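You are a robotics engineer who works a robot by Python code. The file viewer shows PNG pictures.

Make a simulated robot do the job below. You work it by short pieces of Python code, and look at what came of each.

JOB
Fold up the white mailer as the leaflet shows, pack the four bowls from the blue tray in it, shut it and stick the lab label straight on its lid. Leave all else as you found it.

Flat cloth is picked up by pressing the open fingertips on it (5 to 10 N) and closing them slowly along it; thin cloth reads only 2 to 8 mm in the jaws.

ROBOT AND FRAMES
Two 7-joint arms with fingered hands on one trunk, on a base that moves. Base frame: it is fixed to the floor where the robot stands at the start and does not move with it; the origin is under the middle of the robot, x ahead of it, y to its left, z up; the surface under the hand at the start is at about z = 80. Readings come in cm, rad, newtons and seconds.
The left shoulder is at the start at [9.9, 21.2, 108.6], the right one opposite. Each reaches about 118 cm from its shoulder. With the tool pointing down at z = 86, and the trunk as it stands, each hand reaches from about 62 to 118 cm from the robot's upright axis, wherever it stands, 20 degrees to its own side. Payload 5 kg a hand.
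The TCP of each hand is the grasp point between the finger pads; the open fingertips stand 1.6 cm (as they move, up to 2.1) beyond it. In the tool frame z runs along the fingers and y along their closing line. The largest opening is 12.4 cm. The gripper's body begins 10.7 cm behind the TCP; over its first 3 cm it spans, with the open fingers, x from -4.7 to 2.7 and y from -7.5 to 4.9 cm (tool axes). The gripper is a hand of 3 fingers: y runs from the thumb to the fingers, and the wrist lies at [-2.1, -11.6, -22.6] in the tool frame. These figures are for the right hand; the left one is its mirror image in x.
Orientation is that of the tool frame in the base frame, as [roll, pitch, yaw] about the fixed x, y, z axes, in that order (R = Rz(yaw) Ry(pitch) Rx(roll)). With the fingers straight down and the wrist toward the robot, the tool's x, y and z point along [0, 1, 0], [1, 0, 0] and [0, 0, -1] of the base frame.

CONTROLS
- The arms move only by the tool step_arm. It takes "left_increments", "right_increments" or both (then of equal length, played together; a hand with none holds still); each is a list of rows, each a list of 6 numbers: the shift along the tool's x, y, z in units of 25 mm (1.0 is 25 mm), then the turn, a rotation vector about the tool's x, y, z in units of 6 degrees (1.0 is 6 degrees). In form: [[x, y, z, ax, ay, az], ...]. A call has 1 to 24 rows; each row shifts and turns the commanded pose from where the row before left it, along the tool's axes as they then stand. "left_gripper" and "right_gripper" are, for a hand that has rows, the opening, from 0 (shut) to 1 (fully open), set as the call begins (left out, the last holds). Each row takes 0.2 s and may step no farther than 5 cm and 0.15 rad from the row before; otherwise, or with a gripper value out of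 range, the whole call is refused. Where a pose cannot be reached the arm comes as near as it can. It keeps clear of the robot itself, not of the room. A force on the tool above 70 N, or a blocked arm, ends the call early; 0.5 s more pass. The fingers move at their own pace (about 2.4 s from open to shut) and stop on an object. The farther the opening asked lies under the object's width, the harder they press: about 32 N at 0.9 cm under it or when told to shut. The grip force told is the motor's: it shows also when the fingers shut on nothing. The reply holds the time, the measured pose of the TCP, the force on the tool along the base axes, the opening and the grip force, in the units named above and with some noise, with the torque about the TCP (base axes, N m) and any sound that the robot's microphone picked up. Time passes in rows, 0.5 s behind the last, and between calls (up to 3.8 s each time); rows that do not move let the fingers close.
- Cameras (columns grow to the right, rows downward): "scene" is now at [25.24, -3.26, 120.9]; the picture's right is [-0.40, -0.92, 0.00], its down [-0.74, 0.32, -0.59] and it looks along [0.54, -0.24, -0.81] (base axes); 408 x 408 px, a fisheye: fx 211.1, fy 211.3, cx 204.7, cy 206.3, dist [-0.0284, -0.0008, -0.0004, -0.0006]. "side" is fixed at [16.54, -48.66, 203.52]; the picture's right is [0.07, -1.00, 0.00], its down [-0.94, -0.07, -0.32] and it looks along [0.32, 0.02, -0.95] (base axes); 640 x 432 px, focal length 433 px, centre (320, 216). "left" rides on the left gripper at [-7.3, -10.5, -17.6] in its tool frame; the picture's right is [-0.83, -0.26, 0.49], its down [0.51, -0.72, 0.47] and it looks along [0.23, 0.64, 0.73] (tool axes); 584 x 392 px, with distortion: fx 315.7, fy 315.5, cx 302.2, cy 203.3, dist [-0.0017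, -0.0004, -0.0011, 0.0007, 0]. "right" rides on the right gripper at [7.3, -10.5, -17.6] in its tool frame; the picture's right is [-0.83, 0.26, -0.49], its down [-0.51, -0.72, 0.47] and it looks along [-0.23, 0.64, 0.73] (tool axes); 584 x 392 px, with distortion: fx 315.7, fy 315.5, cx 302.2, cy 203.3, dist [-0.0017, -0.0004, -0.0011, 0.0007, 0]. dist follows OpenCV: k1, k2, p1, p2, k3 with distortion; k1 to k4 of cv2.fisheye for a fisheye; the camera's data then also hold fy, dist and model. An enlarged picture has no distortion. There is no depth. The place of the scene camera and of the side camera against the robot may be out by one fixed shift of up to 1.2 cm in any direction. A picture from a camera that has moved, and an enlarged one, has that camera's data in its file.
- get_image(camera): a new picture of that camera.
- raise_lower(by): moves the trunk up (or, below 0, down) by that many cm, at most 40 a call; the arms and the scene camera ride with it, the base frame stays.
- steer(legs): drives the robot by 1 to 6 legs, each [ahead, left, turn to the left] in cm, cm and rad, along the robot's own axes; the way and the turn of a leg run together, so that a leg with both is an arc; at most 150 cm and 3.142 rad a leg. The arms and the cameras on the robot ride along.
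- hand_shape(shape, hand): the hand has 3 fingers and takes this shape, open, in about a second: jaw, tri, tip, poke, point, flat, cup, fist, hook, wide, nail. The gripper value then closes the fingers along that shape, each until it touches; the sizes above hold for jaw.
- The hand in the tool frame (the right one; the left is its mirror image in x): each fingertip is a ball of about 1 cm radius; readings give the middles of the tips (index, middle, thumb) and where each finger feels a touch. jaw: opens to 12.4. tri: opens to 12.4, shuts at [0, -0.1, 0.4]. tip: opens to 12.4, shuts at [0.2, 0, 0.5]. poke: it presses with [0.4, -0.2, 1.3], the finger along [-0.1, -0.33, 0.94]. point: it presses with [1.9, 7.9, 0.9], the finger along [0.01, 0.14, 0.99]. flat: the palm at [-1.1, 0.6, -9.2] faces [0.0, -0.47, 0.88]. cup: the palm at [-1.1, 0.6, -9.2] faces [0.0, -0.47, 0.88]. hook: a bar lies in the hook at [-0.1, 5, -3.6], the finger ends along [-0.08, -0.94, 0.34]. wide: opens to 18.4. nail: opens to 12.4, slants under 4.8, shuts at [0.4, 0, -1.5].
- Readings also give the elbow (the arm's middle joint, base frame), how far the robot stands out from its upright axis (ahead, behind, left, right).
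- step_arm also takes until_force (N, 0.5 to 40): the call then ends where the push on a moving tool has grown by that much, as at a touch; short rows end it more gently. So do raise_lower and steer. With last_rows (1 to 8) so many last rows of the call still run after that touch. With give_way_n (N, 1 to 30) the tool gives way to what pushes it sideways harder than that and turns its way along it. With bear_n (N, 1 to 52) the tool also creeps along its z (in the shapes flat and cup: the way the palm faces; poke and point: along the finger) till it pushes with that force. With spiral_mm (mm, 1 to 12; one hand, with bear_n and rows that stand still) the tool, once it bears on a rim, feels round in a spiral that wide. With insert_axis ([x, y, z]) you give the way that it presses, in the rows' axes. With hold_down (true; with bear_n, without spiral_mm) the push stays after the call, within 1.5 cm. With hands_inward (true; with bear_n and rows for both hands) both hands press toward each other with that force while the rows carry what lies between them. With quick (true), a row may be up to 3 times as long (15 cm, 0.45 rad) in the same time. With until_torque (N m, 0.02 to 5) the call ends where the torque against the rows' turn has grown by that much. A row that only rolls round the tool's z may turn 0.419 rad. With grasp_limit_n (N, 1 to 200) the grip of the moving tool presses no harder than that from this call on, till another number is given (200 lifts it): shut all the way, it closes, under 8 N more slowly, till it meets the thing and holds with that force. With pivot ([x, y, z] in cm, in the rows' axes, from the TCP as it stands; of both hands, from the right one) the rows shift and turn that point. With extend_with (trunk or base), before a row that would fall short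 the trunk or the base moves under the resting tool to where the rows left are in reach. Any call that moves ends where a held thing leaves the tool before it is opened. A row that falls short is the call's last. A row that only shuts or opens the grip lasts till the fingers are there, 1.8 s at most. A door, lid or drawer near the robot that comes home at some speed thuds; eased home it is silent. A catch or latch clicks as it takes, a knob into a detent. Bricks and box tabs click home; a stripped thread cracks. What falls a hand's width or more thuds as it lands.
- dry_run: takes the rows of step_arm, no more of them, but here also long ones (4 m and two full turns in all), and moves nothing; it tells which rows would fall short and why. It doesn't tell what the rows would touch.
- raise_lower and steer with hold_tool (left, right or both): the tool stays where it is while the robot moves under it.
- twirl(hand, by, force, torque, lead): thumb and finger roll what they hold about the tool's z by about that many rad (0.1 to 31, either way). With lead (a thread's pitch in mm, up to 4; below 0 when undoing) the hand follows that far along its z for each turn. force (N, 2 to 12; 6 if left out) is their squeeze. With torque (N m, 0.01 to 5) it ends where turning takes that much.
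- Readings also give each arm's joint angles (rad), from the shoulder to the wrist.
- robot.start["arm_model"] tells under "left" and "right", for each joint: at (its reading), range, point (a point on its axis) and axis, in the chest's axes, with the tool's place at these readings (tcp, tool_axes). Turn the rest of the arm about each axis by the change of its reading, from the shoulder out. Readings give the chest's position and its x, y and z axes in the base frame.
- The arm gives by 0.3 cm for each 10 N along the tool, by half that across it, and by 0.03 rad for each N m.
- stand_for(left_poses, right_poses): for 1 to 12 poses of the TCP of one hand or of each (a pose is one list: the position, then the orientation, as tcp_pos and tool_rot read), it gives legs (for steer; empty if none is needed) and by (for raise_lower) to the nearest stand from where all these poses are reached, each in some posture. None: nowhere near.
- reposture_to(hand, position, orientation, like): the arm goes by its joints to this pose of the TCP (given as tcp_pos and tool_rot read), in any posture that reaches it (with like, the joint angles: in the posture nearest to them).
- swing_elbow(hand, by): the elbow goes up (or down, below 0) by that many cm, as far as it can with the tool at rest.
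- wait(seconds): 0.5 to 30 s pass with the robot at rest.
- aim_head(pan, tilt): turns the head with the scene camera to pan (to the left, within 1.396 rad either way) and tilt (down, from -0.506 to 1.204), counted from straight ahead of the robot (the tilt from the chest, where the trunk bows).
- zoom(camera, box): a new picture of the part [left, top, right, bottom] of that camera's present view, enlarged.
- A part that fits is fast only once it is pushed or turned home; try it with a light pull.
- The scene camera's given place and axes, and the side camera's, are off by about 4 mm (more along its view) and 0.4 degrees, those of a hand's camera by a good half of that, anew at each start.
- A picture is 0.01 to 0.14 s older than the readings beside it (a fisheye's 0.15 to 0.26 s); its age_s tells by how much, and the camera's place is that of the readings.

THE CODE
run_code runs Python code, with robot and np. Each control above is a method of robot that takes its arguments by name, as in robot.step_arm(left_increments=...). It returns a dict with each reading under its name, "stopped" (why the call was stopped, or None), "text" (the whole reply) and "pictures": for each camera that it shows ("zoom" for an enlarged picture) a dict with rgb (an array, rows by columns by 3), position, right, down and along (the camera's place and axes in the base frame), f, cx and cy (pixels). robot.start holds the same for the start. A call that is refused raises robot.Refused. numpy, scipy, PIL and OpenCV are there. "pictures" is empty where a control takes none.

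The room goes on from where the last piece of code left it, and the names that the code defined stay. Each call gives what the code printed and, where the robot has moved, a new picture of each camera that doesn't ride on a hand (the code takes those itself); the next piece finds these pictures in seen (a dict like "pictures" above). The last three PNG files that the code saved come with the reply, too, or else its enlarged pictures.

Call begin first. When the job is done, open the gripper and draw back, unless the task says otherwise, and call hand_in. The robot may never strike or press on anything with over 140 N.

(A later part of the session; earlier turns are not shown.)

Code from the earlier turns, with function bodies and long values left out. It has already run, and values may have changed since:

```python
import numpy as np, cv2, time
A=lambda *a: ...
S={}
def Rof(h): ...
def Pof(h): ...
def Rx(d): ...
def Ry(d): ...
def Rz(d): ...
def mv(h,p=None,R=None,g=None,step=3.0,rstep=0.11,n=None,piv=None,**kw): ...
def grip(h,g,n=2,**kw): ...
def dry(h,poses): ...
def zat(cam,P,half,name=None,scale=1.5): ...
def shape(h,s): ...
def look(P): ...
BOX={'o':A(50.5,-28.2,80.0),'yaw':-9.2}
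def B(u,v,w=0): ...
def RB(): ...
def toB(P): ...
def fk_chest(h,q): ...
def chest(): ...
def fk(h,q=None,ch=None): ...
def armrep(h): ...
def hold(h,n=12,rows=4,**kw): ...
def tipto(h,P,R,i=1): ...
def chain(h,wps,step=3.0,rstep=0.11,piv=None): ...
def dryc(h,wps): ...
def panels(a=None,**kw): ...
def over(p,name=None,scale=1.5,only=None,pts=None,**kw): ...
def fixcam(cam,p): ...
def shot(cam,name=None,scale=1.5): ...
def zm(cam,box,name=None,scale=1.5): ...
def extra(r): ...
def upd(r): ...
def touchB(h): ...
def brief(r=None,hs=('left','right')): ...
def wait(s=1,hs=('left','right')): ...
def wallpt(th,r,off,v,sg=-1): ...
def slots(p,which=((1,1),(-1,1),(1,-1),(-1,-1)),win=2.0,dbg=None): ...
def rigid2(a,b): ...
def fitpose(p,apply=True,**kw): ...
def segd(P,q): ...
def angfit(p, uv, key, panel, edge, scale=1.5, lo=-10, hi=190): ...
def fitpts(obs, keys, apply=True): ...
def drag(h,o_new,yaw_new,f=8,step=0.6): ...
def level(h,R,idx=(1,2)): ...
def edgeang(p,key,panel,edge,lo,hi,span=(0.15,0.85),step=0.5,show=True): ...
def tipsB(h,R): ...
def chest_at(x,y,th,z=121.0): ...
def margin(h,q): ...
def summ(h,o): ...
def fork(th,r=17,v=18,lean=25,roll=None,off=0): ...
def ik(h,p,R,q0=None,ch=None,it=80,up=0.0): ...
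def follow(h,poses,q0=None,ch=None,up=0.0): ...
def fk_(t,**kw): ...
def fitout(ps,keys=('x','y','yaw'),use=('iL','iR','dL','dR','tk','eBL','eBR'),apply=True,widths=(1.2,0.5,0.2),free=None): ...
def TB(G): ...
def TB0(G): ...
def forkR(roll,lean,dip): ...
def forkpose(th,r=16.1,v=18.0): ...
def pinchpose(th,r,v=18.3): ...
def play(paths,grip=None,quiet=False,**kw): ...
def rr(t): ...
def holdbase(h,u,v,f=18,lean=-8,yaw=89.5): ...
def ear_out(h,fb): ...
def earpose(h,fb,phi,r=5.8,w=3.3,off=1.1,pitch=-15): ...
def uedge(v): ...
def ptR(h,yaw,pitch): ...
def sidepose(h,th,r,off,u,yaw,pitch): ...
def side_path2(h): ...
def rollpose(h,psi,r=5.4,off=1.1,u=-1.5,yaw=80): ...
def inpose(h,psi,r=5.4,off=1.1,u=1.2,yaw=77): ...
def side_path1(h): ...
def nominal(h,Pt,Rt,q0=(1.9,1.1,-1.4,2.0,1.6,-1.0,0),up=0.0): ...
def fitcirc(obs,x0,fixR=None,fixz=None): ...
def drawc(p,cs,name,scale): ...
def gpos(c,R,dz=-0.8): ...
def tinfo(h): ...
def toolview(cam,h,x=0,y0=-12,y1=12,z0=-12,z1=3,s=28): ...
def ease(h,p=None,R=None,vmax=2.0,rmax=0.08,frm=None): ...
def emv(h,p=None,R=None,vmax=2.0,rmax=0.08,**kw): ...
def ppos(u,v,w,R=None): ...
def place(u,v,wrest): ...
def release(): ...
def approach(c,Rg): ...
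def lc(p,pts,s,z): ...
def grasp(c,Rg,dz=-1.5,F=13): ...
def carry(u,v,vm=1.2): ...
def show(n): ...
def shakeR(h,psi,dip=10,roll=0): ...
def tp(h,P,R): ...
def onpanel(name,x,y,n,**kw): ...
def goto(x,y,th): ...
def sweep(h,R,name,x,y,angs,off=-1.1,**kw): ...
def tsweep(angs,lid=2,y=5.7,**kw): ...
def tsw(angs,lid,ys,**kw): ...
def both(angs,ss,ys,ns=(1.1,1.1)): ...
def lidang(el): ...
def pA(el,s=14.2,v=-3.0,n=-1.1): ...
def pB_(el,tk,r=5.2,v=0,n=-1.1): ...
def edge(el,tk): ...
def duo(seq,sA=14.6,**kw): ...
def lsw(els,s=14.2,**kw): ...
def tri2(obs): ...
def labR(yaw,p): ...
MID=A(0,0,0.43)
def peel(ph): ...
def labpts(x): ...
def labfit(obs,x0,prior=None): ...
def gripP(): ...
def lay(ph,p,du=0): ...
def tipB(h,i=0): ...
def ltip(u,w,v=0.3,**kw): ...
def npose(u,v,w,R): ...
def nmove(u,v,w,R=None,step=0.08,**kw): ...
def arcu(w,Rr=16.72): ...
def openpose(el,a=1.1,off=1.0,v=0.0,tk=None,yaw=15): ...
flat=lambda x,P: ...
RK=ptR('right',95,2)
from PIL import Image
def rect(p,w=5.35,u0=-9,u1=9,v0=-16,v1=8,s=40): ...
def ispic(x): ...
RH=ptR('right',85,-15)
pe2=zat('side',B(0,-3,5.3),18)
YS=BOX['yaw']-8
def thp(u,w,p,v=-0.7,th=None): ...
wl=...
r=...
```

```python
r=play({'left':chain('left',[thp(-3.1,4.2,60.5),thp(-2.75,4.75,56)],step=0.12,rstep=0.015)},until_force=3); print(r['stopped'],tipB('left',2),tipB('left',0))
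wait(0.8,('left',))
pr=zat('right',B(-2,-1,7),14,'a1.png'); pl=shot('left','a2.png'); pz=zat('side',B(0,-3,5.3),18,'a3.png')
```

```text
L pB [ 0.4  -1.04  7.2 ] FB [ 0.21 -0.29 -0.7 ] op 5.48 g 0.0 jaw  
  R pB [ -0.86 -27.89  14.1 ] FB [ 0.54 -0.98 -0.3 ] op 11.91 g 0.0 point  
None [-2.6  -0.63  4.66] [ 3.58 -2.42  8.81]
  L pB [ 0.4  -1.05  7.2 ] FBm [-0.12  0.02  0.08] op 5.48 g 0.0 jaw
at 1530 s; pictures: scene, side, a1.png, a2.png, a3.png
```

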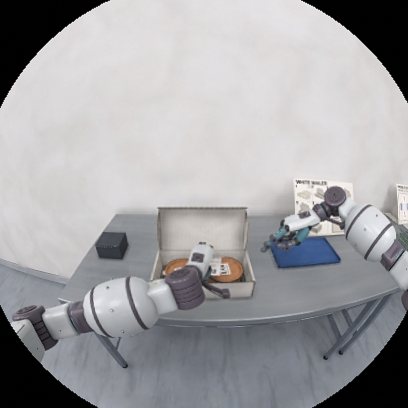

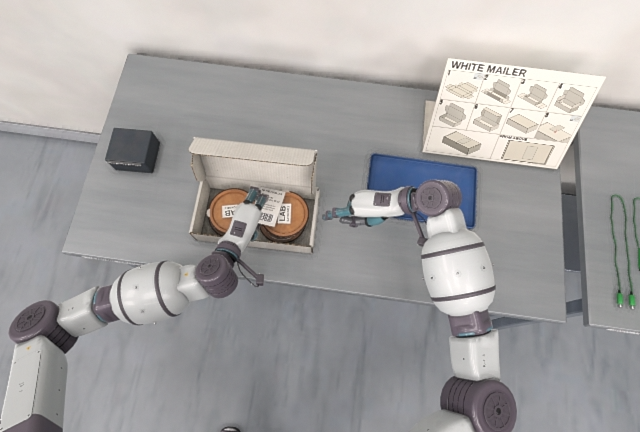

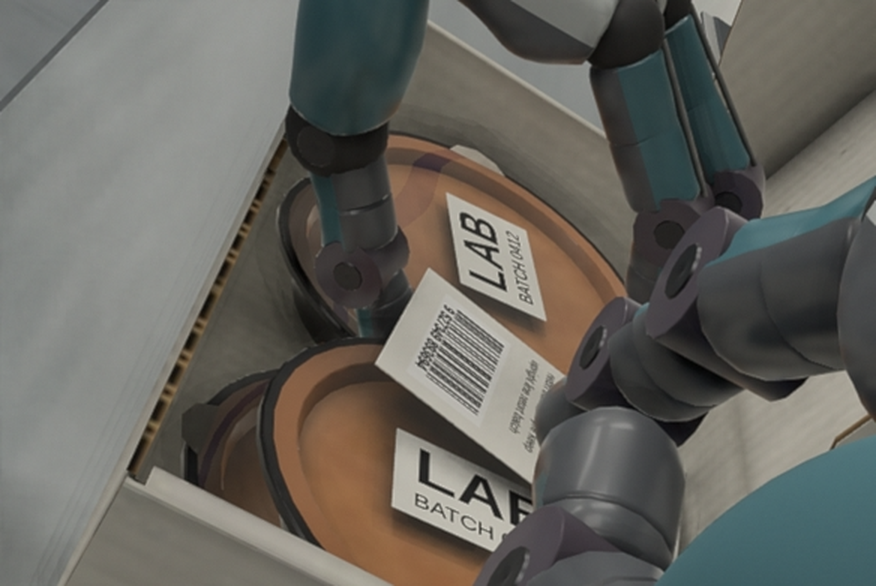

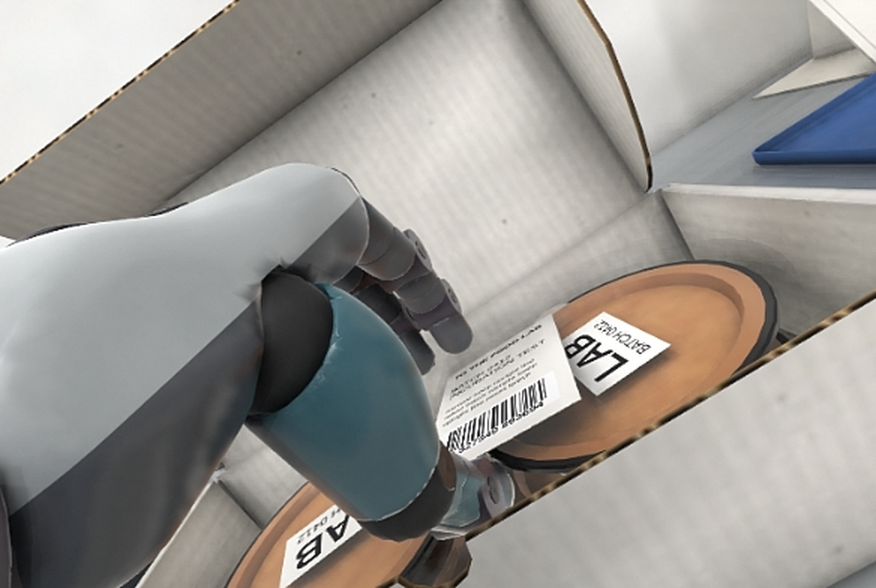

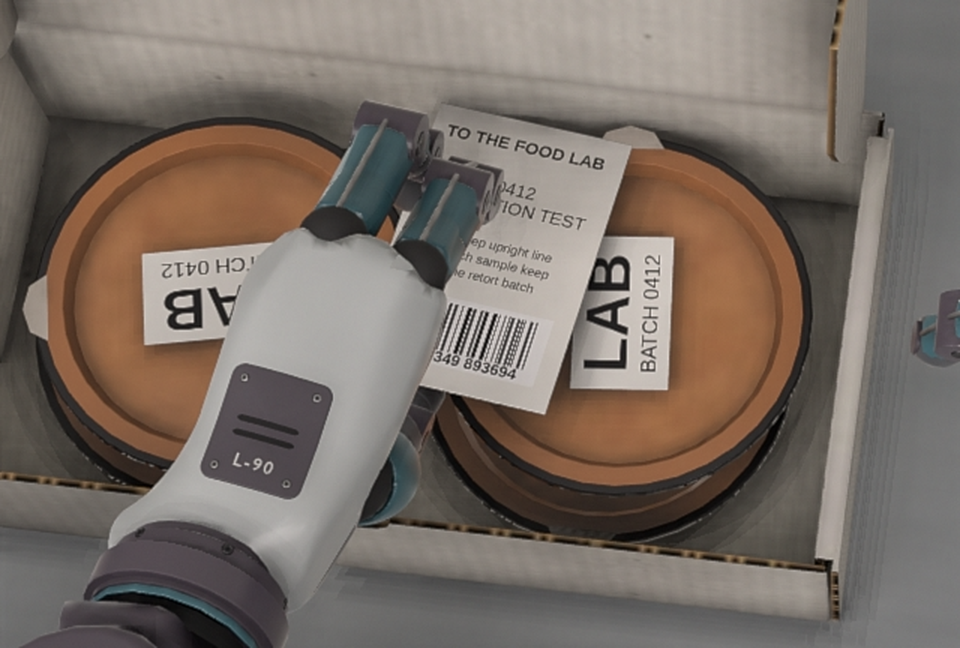

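```python
obs=[(pz,1.5,'FL',441,104,1),(pz,1.5,'FR',631,147,1),(pz,1.5,'NR',546,414,1),(pz,1.5,('NL','NR'),425,386,1),(pr,1.5,'NL',430,267,1),(pr,1.5,'NR',376,364,1),(pl,1.5,'NR',581,399,1),(pl,1.5,'FR',551,313,1)]
xl=labfit(obs,[2.8,-2.5,5.5,-8,3,0])
```

```text
label u,v,w,yaw,pitch,roll [ 2.8  -2.8   5.69 -7.53  6.22 -1.71] res [-0.03 -0.05  0.04 -0.04 -0.05  0.01  0.01 -0.05 -0.01 -0.08  0.05 -0.06 -0.09  0.04  0.02]
{'FL': array([8.96, 0.24, 4.95]), 'FR': array([ 7.98, -7.34,  5.18]), 'NR': array([-3.35, -5.84,  6.43]), 'NL': array([-2.38,  1.73,  6.2 ])}
at 1530 s; pictures: none, as the robot has not moved
```

```python
r=play({'left':chain('left',[thp(-1.95,5.0,52),thp(-1.7,5.8,47),thp(-1.45,6.5,42)],step=0.15,rstep=0.015)},until_force=3); print(r['stopped'],tipB('left',2),tipB('left',0))
wait(0.6,('left',))
pr=zat('right',B(0,-1,7),14,'a1.png'); pl=shot('left','a2.png'); pz=zat('side',B(0,-3,5.3),18,'a3.png')
```

```text
L pB [ 0.65 -1.18  9.85] FB [-0.37 -0.72 -0.4 ] op 5.53 g 0.0 jaw  
  R pB [ -0.86 -27.89  14.11] FB [ 0.13 -0.59  0.5 ] op 11.91 g 0.1 point  
None [-1.69 -0.78  6.84] [ 3.32 -2.52 12.23]
  L pB [ 0.65 -1.19  9.83] FBm [-0.06  0.27  0.02] op 5.53 g 0.0 jaw
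at 1535 s; pictures: scene, side, a1.png, a2.png, a3.png
```

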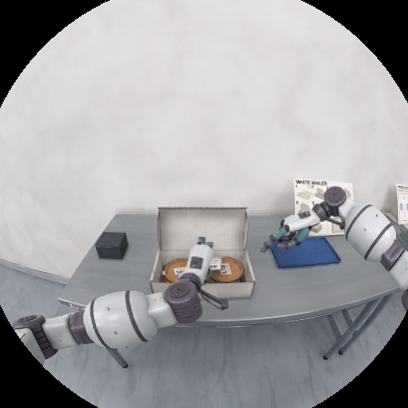

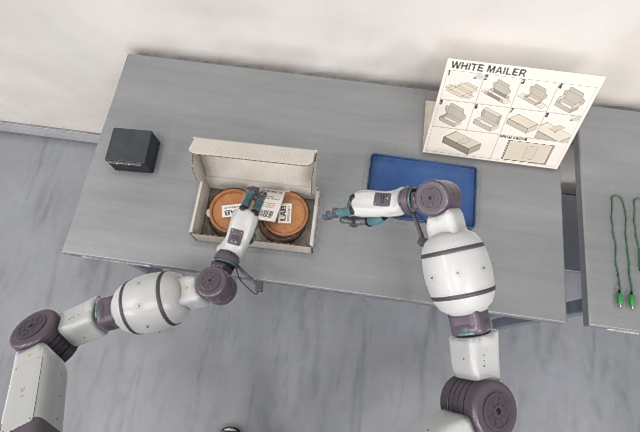

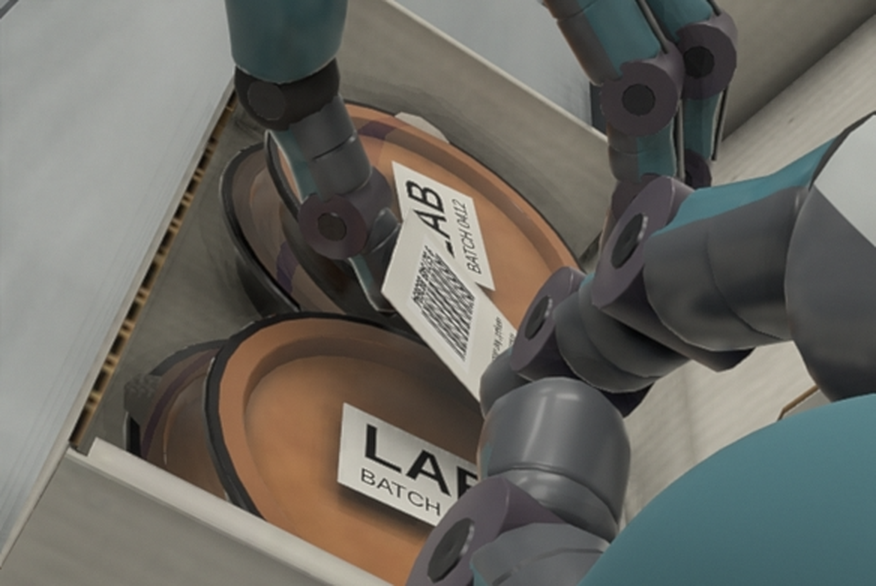

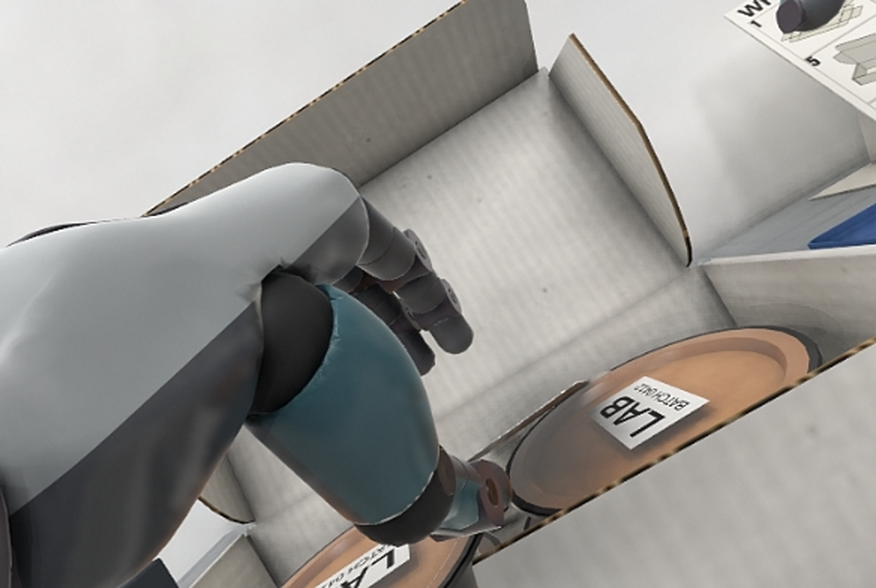

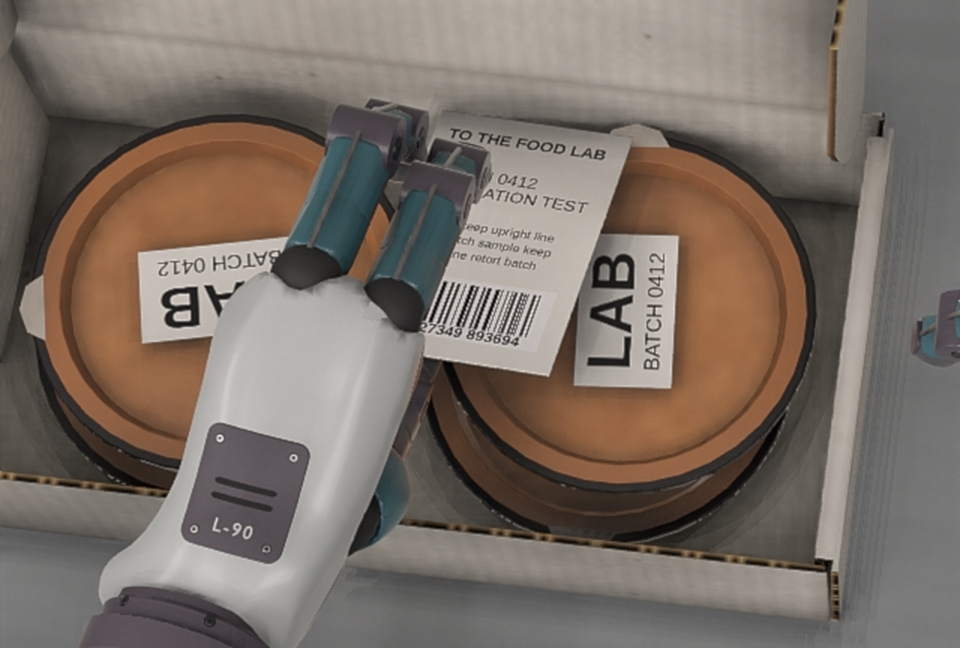

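```python
obs=[(pz,1.5,'FL',441,111,1),(pz,1.5,'FR',632,137,1),(pz,1.5,'NR',549,376,1),(pz,1.5,('NL','NR'),425,357,1),(pr,1.5,'NL',412,208,1),(pr,1.5,'NR',381,291,1),(pl,1.5,'FR',586,381,0.7),(pl,1.5,('FR','NR'),490,447,0.7)]
xl=labfit(obs,xl)
Rl_=RB()@Rz(xl[3])@Ry(xl[4])@Rx(xl[5]); print('thumb in label frame',Rl_.T@(B(*tipB('left',2))-B(*xl[:3])))
```

```text
label u,v,w,yaw,pitch,roll [ 3.18 -2.86  6.55 -6.69 16.69 -6.26] res [-0.01 -0.17 -0.   -0.03 -0.1   0.05  0.01 -0.14 -0.   -0.12  0.15  0.01 -0.07  0.21]
{'FL': array([8.98, 0.28, 4.5 ]), 'FR': array([ 8.33, -7.29,  5.3 ]), 'NR': array([-2.61, -6.01,  8.6 ]), 'NL': array([-1.96,  1.56,  7.8 ])}
thumb in label frame [-4.95  1.62 -1.02]
at 1535 s; pictures: none, as the robot has not moved
```

```python
grip('left',0.25,n=5,grasp_limit_n=8); print(tipB('left',2),tipB('left',0),S['left_fingertips'])
tb=tipB('left',2)
r=play({'left':chain('left',[thp(tb[0]+0.15,tb[2]+0.15,31)],step=0.15,rstep=0.015)},until_force=3); print(r['stopped'],tipB('left',2),tipB('left',0))
wait(0.6,('left',))
pr=zat('right',B(0,-1,7),14,'a1.png'); pl=shot('left','a2.png'); pz=zat('side',B(0,-3,5.3),18,'a3.png')
```

```text
L pB [ 0.65 -1.19  9.84] FBm [ 0.14 -0.12 -0.18] op 2.86 g 0.1 jaw  
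  R pB [ -0.86 -27.89  14.11] FBm [-0.07 -0.09  0.07] op 11.91 g 0.1 point  
[-0.71 -0.97  7.64] [ 2.49 -2.33 11.36] [[-0.86, 2.46, 0.46], [1.46, 2.46, 0.48], [0.01, -2.55, 0.45]]
  L pB [ 0.45 -0.81 10.02] FB [ 0.25 -1.09  0.4 ] op 2.86 g 0.1 jaw  
  R pB [ -0.86 -27.89  14.09] FB [-0.45  1.08  0.  ] op 11.91 g 0.1 point  
None [-0.47 -0.67  7.6 ] [ 1.98 -1.89 11.89]
  L pB [ 0.44 -0.82 10.03] FBm [ 0.17 -0.07  0.2 ] op 2.86 g 0.0 jaw
at 1540 s; pictures: scene, side, a1.png, a2.png, a3.png
```

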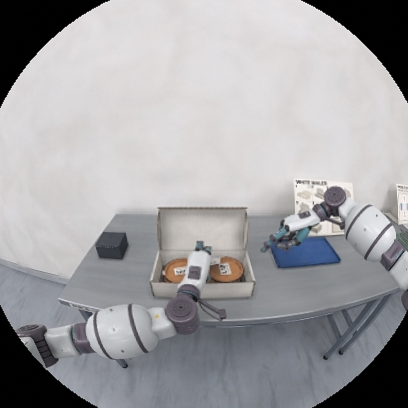

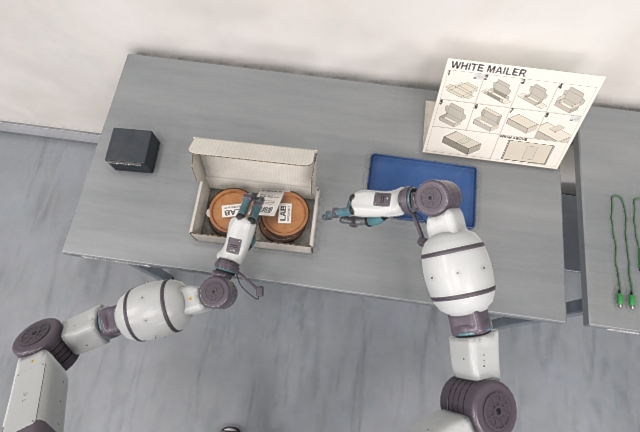

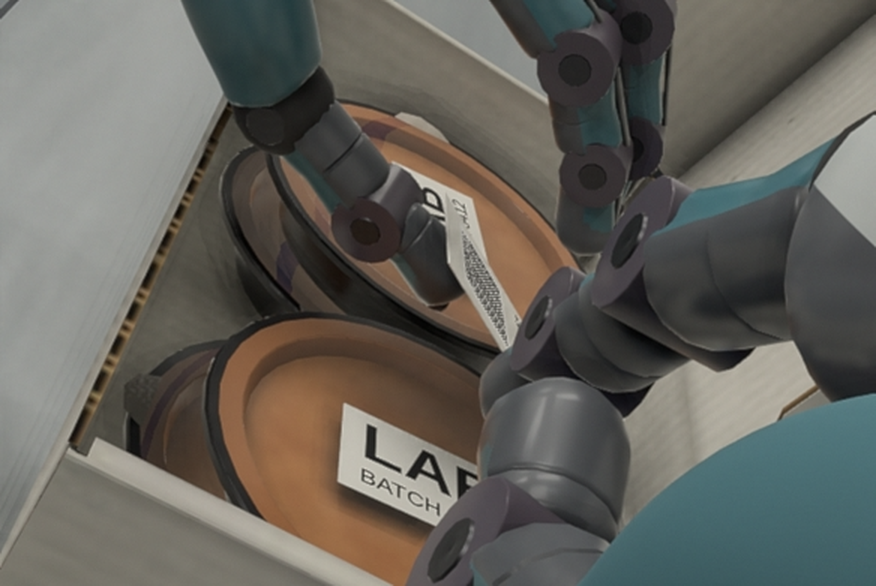

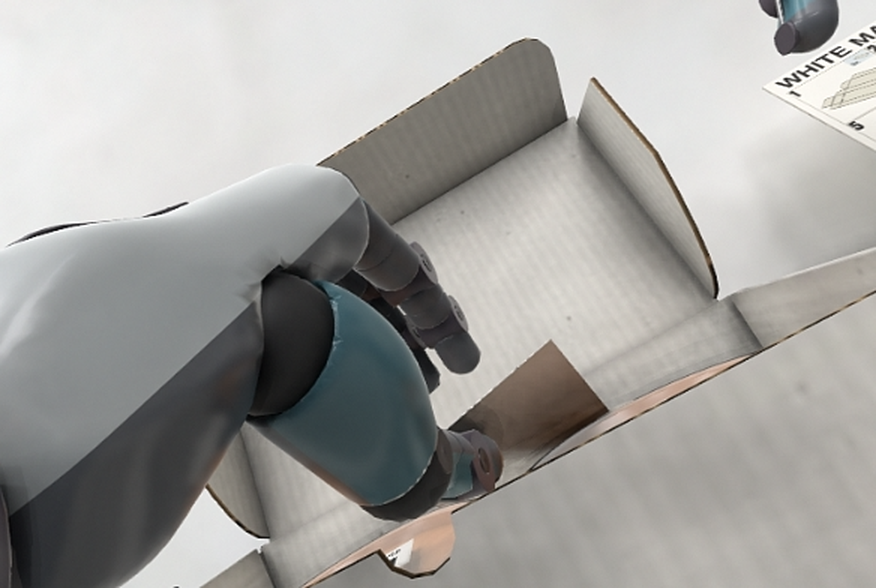

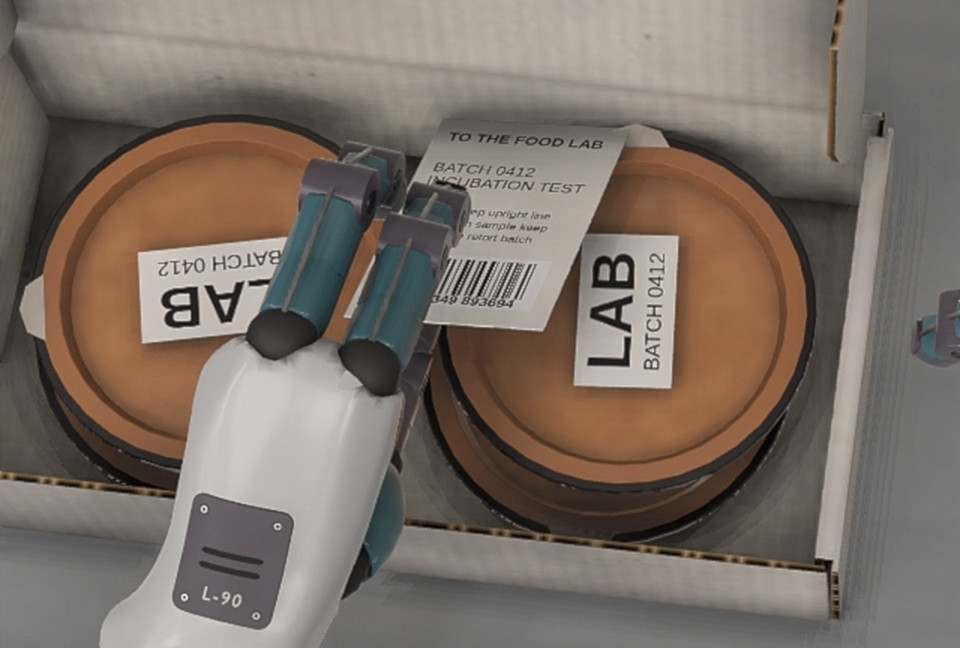

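```python
obs=[(pz,1.5,'FL',443,119,1),(pz,1.5,'FR',630,127,1),(pz,1.5,'NR',543,331,1),(pz,1.5,'NL',345,317,1),(pr,1.5,'NL',441,185,0.7),(pr,1.5,'NR',448,264,0.7),(pl,1.5,'NR',550,339,1),(pl,1.5,('FR','NR'),608,411,1),(pl,1.5,('NL','NR'),452,426,1)]
xl=labfit(obs,xl)
Rl_=RB()@Rz(xl[3])@Ry(xl[4])@Rx(xl[5])
for i in (0,1,2): print('tip',i,'in label frame',Rl_.T@(B(*tipB('left',i))-B(*xl[:3])))
print('MID',Rl_.T@(gripP()-B(*xl[:3])))
print('hand axes in label frame\n',np.round(Rl_.T@Rof('left'),2))
```

```text
label u,v,w,yaw,pitch,roll [  3.71  -2.8    6.95  -6.98  26.89 -12.98] res [-0.03 -0.03  0.02  0.03  0.03  0.03 -0.02  0.06 -0.01  0.23 -0.07  0.12 -0.1  -0.04 -0.02 -0.17]
{'FL': array([8.86, 0.32, 3.59]), 'FR': array([ 8.73, -7.16,  5.12]), 'NR': array([-1.45, -5.92, 10.32]), 'NL': array([-1.32,  1.57,  8.79])}
tip 0 in label frame [-3.88 -0.14  3.65]
tip 1 in label frame [-3.82  2.11  4.18]
tip 2 in label frame [-4.23  1.87 -1.01]
MID [-4.07  1.27  1.46]
hand axes in label frame
 [[ 0.01  0.07  1.  ]
 [ 0.97 -0.23  0.  ]
 [ 0.23  0.97 -0.07]]
at 1540 s; pictures: none, as the robot has not moved
```

```python
Rn=labR(YS,29.5)@Rz(-7)
print(np.round(Rl_.T@Rn,2))
th=A(*S['left_fingertips'][2]); tb=tipB('left',2)
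r=mv('left',B(tb[0]+0.05,tb[1]-0.05,tb[2]+0.25)-Rn@th,Rn,step=0.15,rstep=0.015,until_force=3); print(r['stopped'],tipB('left',2),tipB('left',0),tipB('left',1))
grip('left',0.1,n=4,grasp_limit_n=8); print(tipB('left',2))
pr=zat('right',B(0,-1,7),14,'a1.png'); pl=shot('left','a2.png'); pz=zat('side',B(0,-3,5.3),18,'a3.png')
```

```text
[[ 0.01  0.05  1.  ]
 [ 0.99 -0.11 -0.  ]
 [ 0.11  0.99 -0.05]]
  L pB [ 0.4  -0.58 10.36] FB [-0.69 -0.33 -0.1 ] op 2.86 g 0.0 jaw  
  R pB [ -0.86 -27.9   14.1 ] FB [-0.43  0.58 -0.1 ] op 11.91 g 0.1 point  
None [-0.48 -0.75  7.93] [ 1.95 -1.37 12.35] [ 2.16  0.93 12.1 ]
  L pB [ 0.41 -0.57 10.37] FBm [ 0.08  0.09 -0.03] op 1.46 g 0.1 jaw  
  R pB [ -0.86 -27.89  14.11] FBm [ 0.12 -0.02 -0.11] op 11.91 g 0.0 point  
[-0.18 -0.66  8.78]
at 1544 s; pictures: scene, side, a1.png, a2.png, a3.png
```

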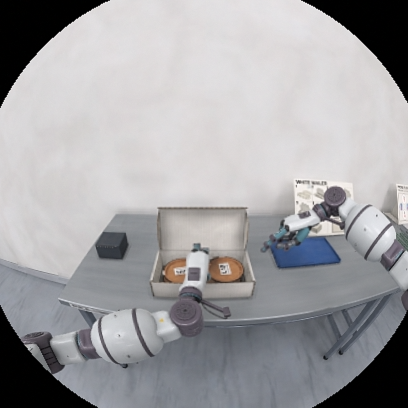

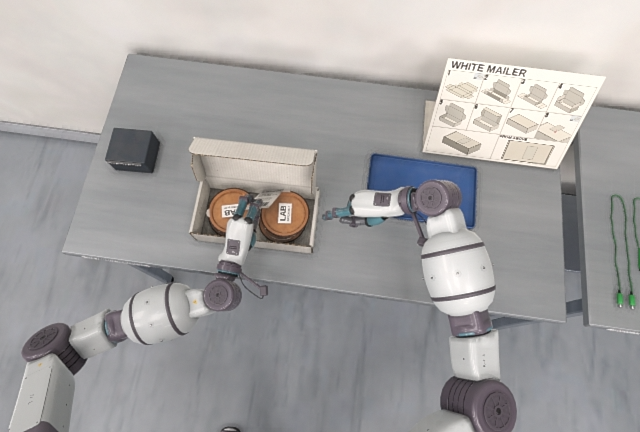

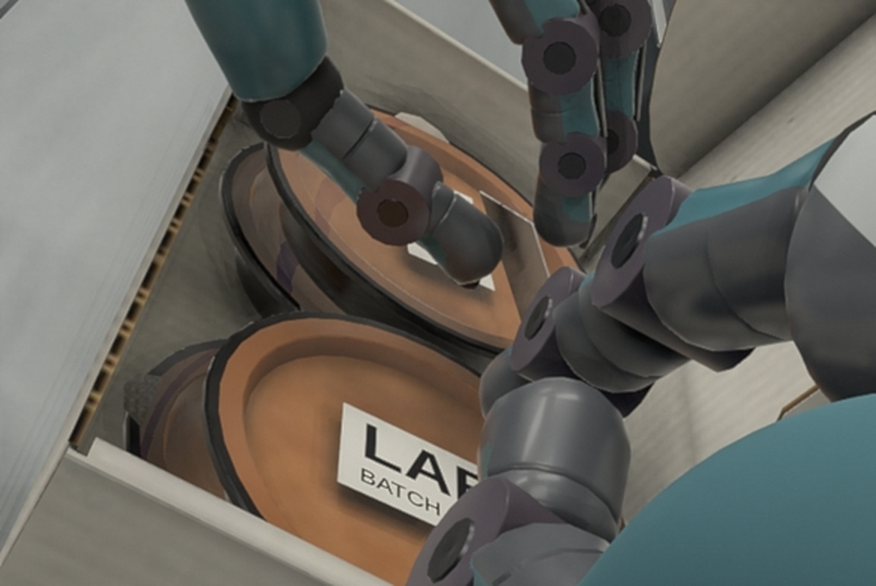

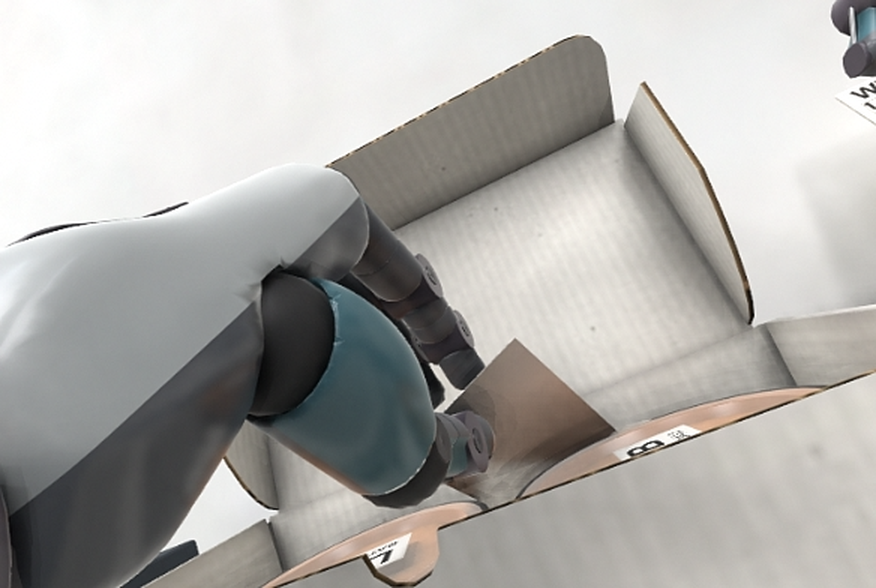

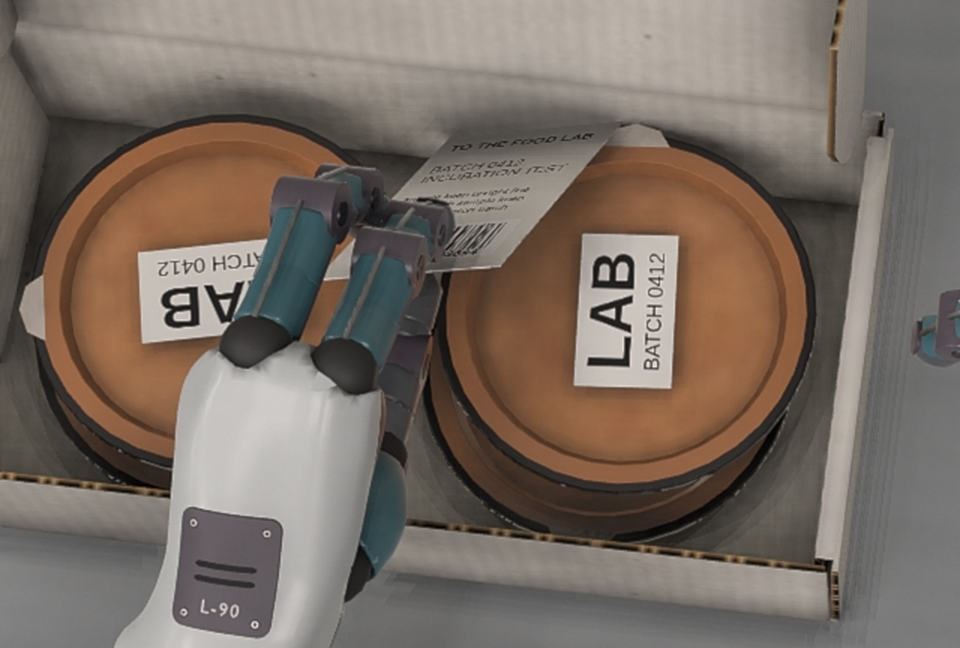

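```python
obs=[(pz,1.5,'FL',453,130,1),(pz,1.5,'FR',618,124,1),(pz,1.5,'NR',499,267,1),(pz,1.5,'NL',324,278,1),(pr,1.5,'NL',480,191,0.7),(pr,1.5,'NR',532,222,0.7),(pl,1.5,'NR',515,338,1),(pl,1.5,('FR','NR'),616,431,1),(pl,1.5,('NL','NR'),446,410,1)]
xl=labfit(obs,xl)
def labrep():
    global Rl_
    Rl_=RB()@Rz(xl[3])@Ry(xl[4])@Rx(xl[5])
    for i in (0,1,2): print('tip',i,'in label frame',Rl_.T@(B(*tipB('left',i))-B(*xl[:3])))
    print('MID',Rl_.T@(gripP()-B(*xl[:3])))
    print('hand axes in label frame\n',np.round(Rl_.T@Rof('left'),2))
labrep()
```

```text
label u,v,w,yaw,pitch,roll [  4.55  -2.04   6.95 -16.08  36.77 -28.19] res [-0.12  0.13  0.23 -0.15  0.09  0.04 -0.25  0.03  0.01  0.11 -0.08  0.21 -0.07 -0.04  0.04 -0.12]
{'FL': array([8.87, 0.22, 2.07]), 'FR': array([ 9.08, -6.85,  4.96]), 'NR': array([ 0.23, -4.3 , 11.84]), 'NL': array([0.02, 2.77, 8.95])}
tip 0 in label frame [-5.22 -0.99  1.49]
tip 1 in label frame [-5.38  1.12  2.24]
tip 2 in label frame [-5.04  0.72 -1.31]
MID [-5.14  0.2   0.29]
hand axes in label frame
 [[-0.1  -0.15  0.98]
 [ 0.95 -0.29  0.05]
 [ 0.28  0.94  0.17]]
at 1544 s; pictures: none, as the robot has not moved
```

```python
PM=np.array([[0,0,1.],[1,0,0],[0,1,0]])
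Rn=Rl_@Ry(-5)@PM
print(np.round(Rl_.T@Rn,2))
tgt=B(*xl[:3])+Rl_@A(-4.3,0.3,0.55)
print(toB(tgt),dryc('left',[(tgt-Rn@MID,Rn)]))
r=mv('left',tgt-Rn@MID,Rn,step=0.12,rstep=0.02,until_force=3); print(r['stopped']); labrep()
pr=zat('right',B(0,-1,7),14,'a1.png'); pl=shot('left','a2.png'); pz=zat('side',B(0,-3,5.3),18,'a3.png')
```

```text
[[-0.   -0.09  1.  ]
 [ 1.    0.   -0.  ]
 [ 0.    1.    0.09]]
[ 1.59 -0.64  9.8 ] every row is in reach
left fingertips at the last pose, as now bent (base frame): [[57.0, -29.0, 91.4], [57.1, -26.9, 90.6], [55.0, -29.2, 88.8]]
  L pB [ 1.27 -0.59 10.05] FB [ 0.27  0.61 -0.1 ] op 1.46 g 0.0 jaw  
  R pB [ -0.85 -27.89  14.13] FB [-0.32  0.39 -0.6 ] op 11.91 g 0.0 point  
None
tip 0 in label frame [-4.33 -0.53  2.06]
tip 1 in label frame [-4.27  1.71  2.18]
tip 2 in label frame [-4.29  0.28 -1.11]
MID [-4.27  0.26  0.57]
hand axes in label frame
 [[ 0.   -0.08  1.  ]
 [ 1.    0.   -0.  ]
 [-0.    1.    0.08]]
at 1548 s; pictures: scene, side, a1.png, a2.png, a3.png
```

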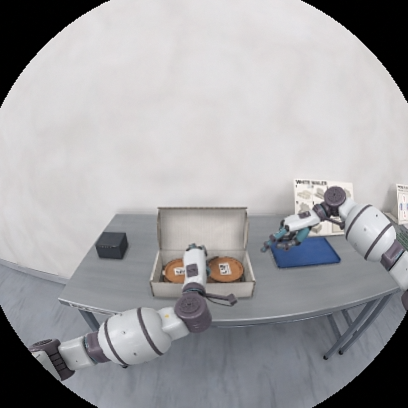

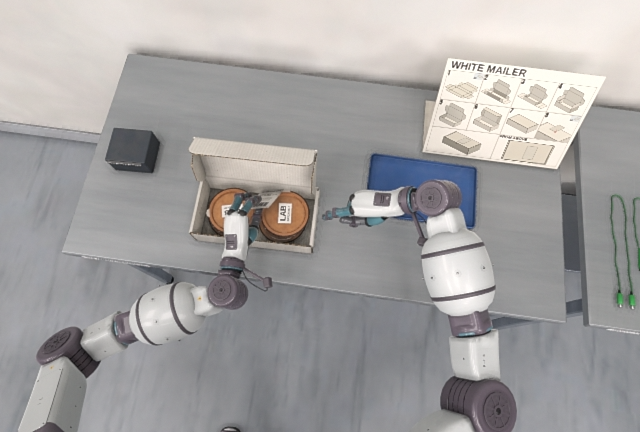

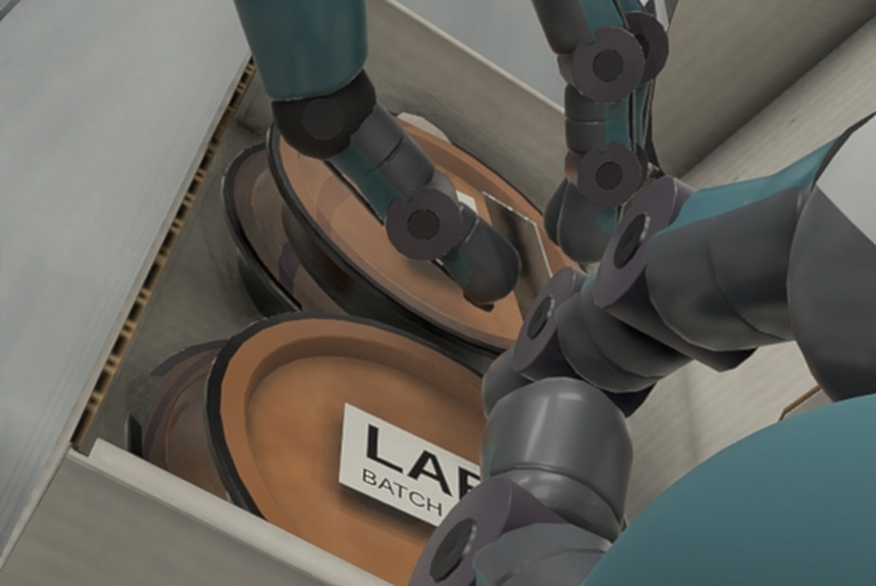

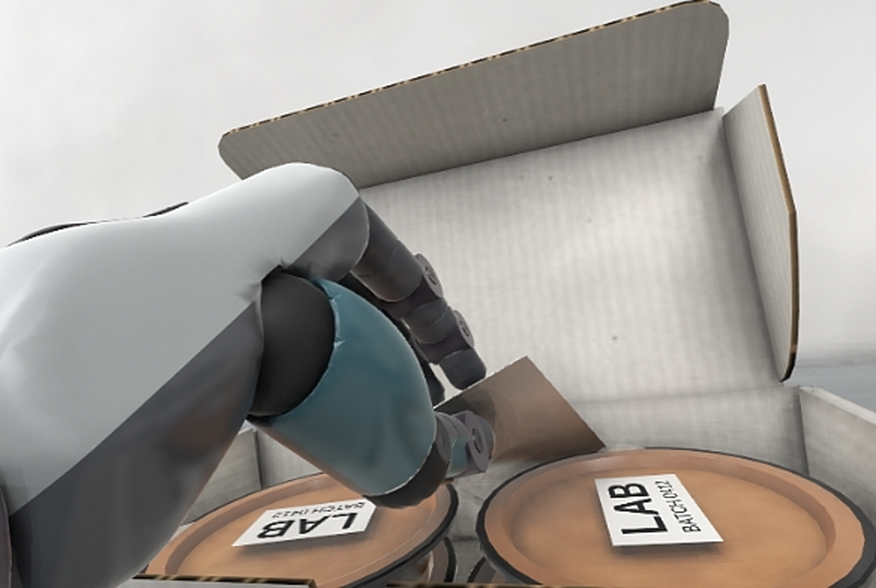

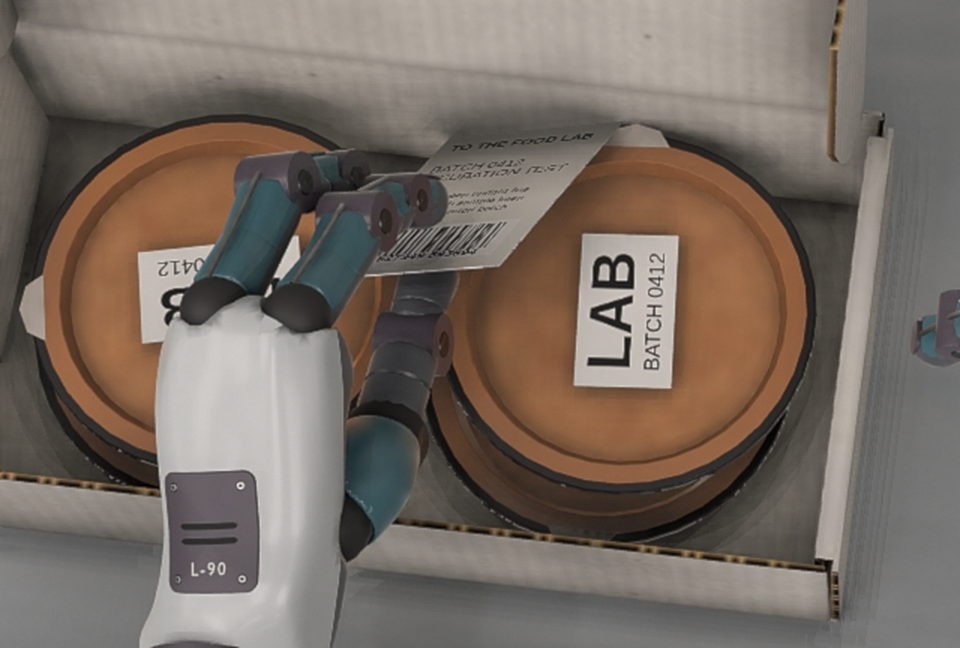

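```python
tgt=B(*xl[:3])+Rl_@A(-4.25,0.3,0.15)
r=mv('left',tgt-Rn@MID,Rn,step=0.15,until_force=3,quiet=True); labrep()
grip('left',0.0,n=6,grasp_limit_n=8); tinfo('left')
r=mv('left',Pof('left')+Rl_@A(-1.5,0,0.3),Rn,step=0.2,until_force=4); print(r['stopped']); tinfo('left')
pr=zat('right',B(0,-1,7),14,'a1.png'); pl=shot('left','a2.png'); pz=zat('side',B(0,-3,5.3),18,'a3.png')
```

```text
tip 0 in label frame [-4.36 -0.37  1.56]
tip 1 in label frame [-4.31  1.87  1.67]
tip 2 in label frame [-4.29  0.44 -1.62]
MID [-4.29  0.42  0.07]
hand axes in label frame
 [[-0.   -0.09  1.  ]
 [ 1.    0.    0.  ]
 [-0.    1.    0.09]]
  L pB [ 0.93 -0.62  9.67] FBm [-0.41  0.11  0.27] op 0.0 g 8.2 jaw  [ 1.14 -1.64  9.59] [1.03 0.79 8.8 ] [ 1.15 -0.75  9.31]
  R pB [ -0.86 -27.89  14.11] FBm [-0.1 -0.  -0.1] op 11.91 g 0.1 point  
  touch(tool) [[-0.92, -0.28, 0.41], [1.63, -0.14, 0.28], [0.0, -0.19, 0.4]] tips [[-0.85, 0.62, 0.51], [1.58, 0.72, 0.37], [-0.01, -1.09, 0.3]]
  L pB [-0.15 -0.17 10.86] FB [ 0.59  0.33 -0.6 ] op 0.0 g 8.1 jaw  [ 0.09 -1.1  10.85] [-0.03  1.16 10.01] [ 0.09 -0.42 10.56]
  R pB [ -0.86 -27.89  14.11] FB [ 0.44 -0.78  0.8 ] op 11.91 g 0.0 point  
None
  touch(tool) [[-0.86, -0.17, 0.38], [1.55, -0.14, 0.3], [-0.12, -0.17, 0.4]] tips [[-0.85, 0.62, 0.51], [1.58, 0.72, 0.37], [-0.01, -1.09, 0.3]]
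at 1553 s; pictures: scene, side, a1.png, a2.png, a3.png
```

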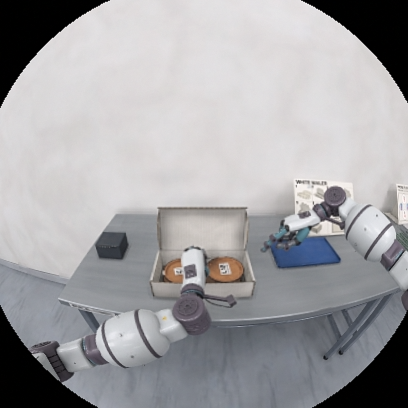

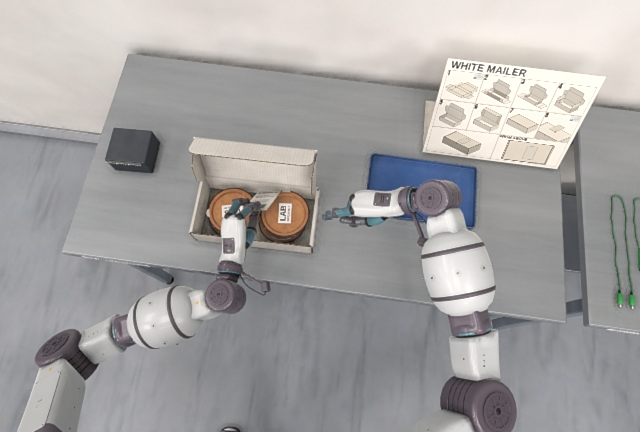

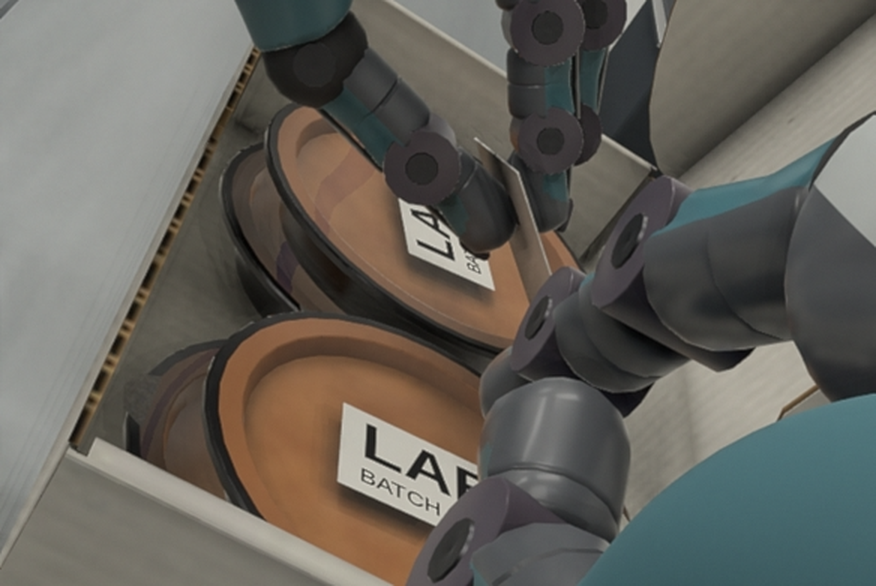

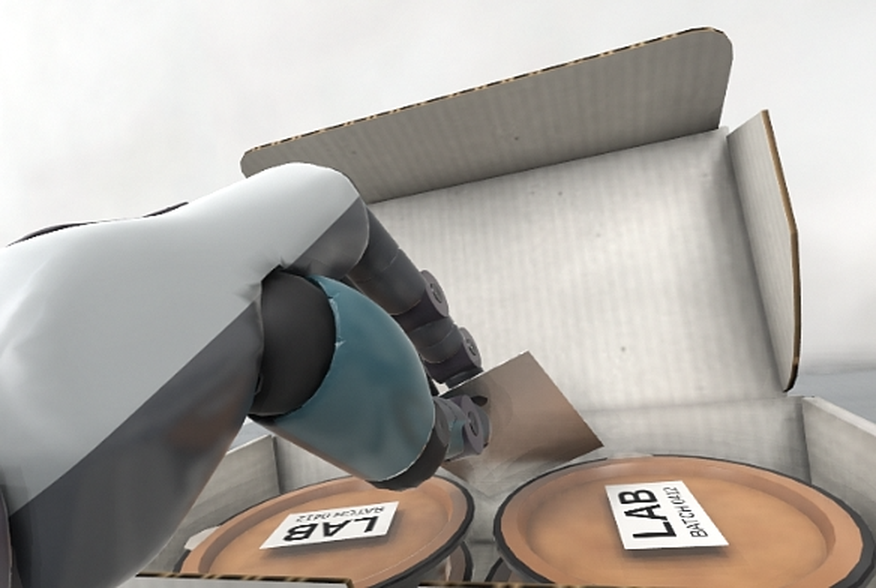

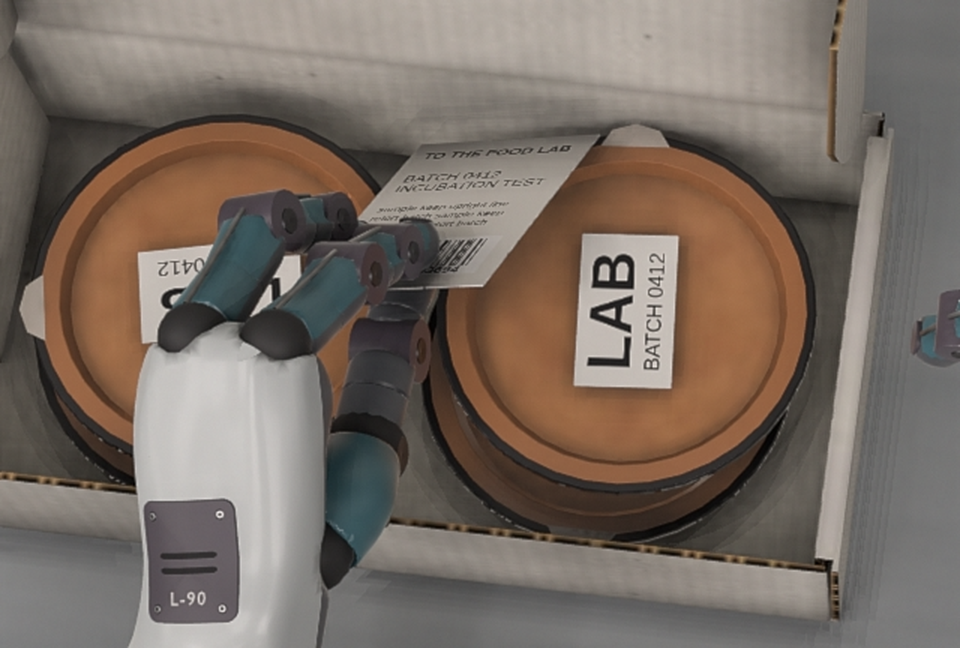

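```python
r=mv('left',Pof('left')+RB()@A(-3,0,6),Rn,step=0.6,until_force=4); print(r['stopped'])
Rq=labR(-1.1,20)
r=emv('left',B(-12,6,19),Rq,vmax=1.5,rmax=0.06); print(r['stopped']); tinfo('left')
pr=zat('right',gripP()+Rq@A(0,0,4),12,'a1.png'); pl=shot('left','a2.png'); pz=zat('side',gripP()+Rq@A(0,0,4),12,'a3.png')
```

```text
L pB [-2.93 -0.16 16.77] FB [-0.02  0.5   0.5 ] op 0.0 g 8.1 jaw  [-2.72 -1.01 16.74] [-2.68  1.21 15.88] [-2.73 -0.39 16.47]
  R pB [ -0.86 -27.89  14.11] FB [ 0.46 -1.38  0.1 ] op 11.91 g 0.0 point  
None
  L pB [-12.02   5.92  18.99] FB [-0.6  -0.03  0.  ] op 0.0 g 8.0 jaw  [-11.67   5.15  18.67] [-11.72   7.59  18.74] [-11.71   5.81  18.57]
  R pB [ -0.85 -27.9   14.1 ] FB [0.29 0.31 0.6 ] op 11.91 g 0.1 point  
None
  touch(tool) [[-0.78, -0.18, 0.42], [1.66, -0.12, 0.42], [-0.12, -0.29, 0.44]] tips [[-0.82, 0.62, 0.46], [1.54, 0.66, 0.51], [0.0, -0.9, 0.49]]
at 1558 s; pictures: scene, side, a1.png, a2.png, a3.png
```

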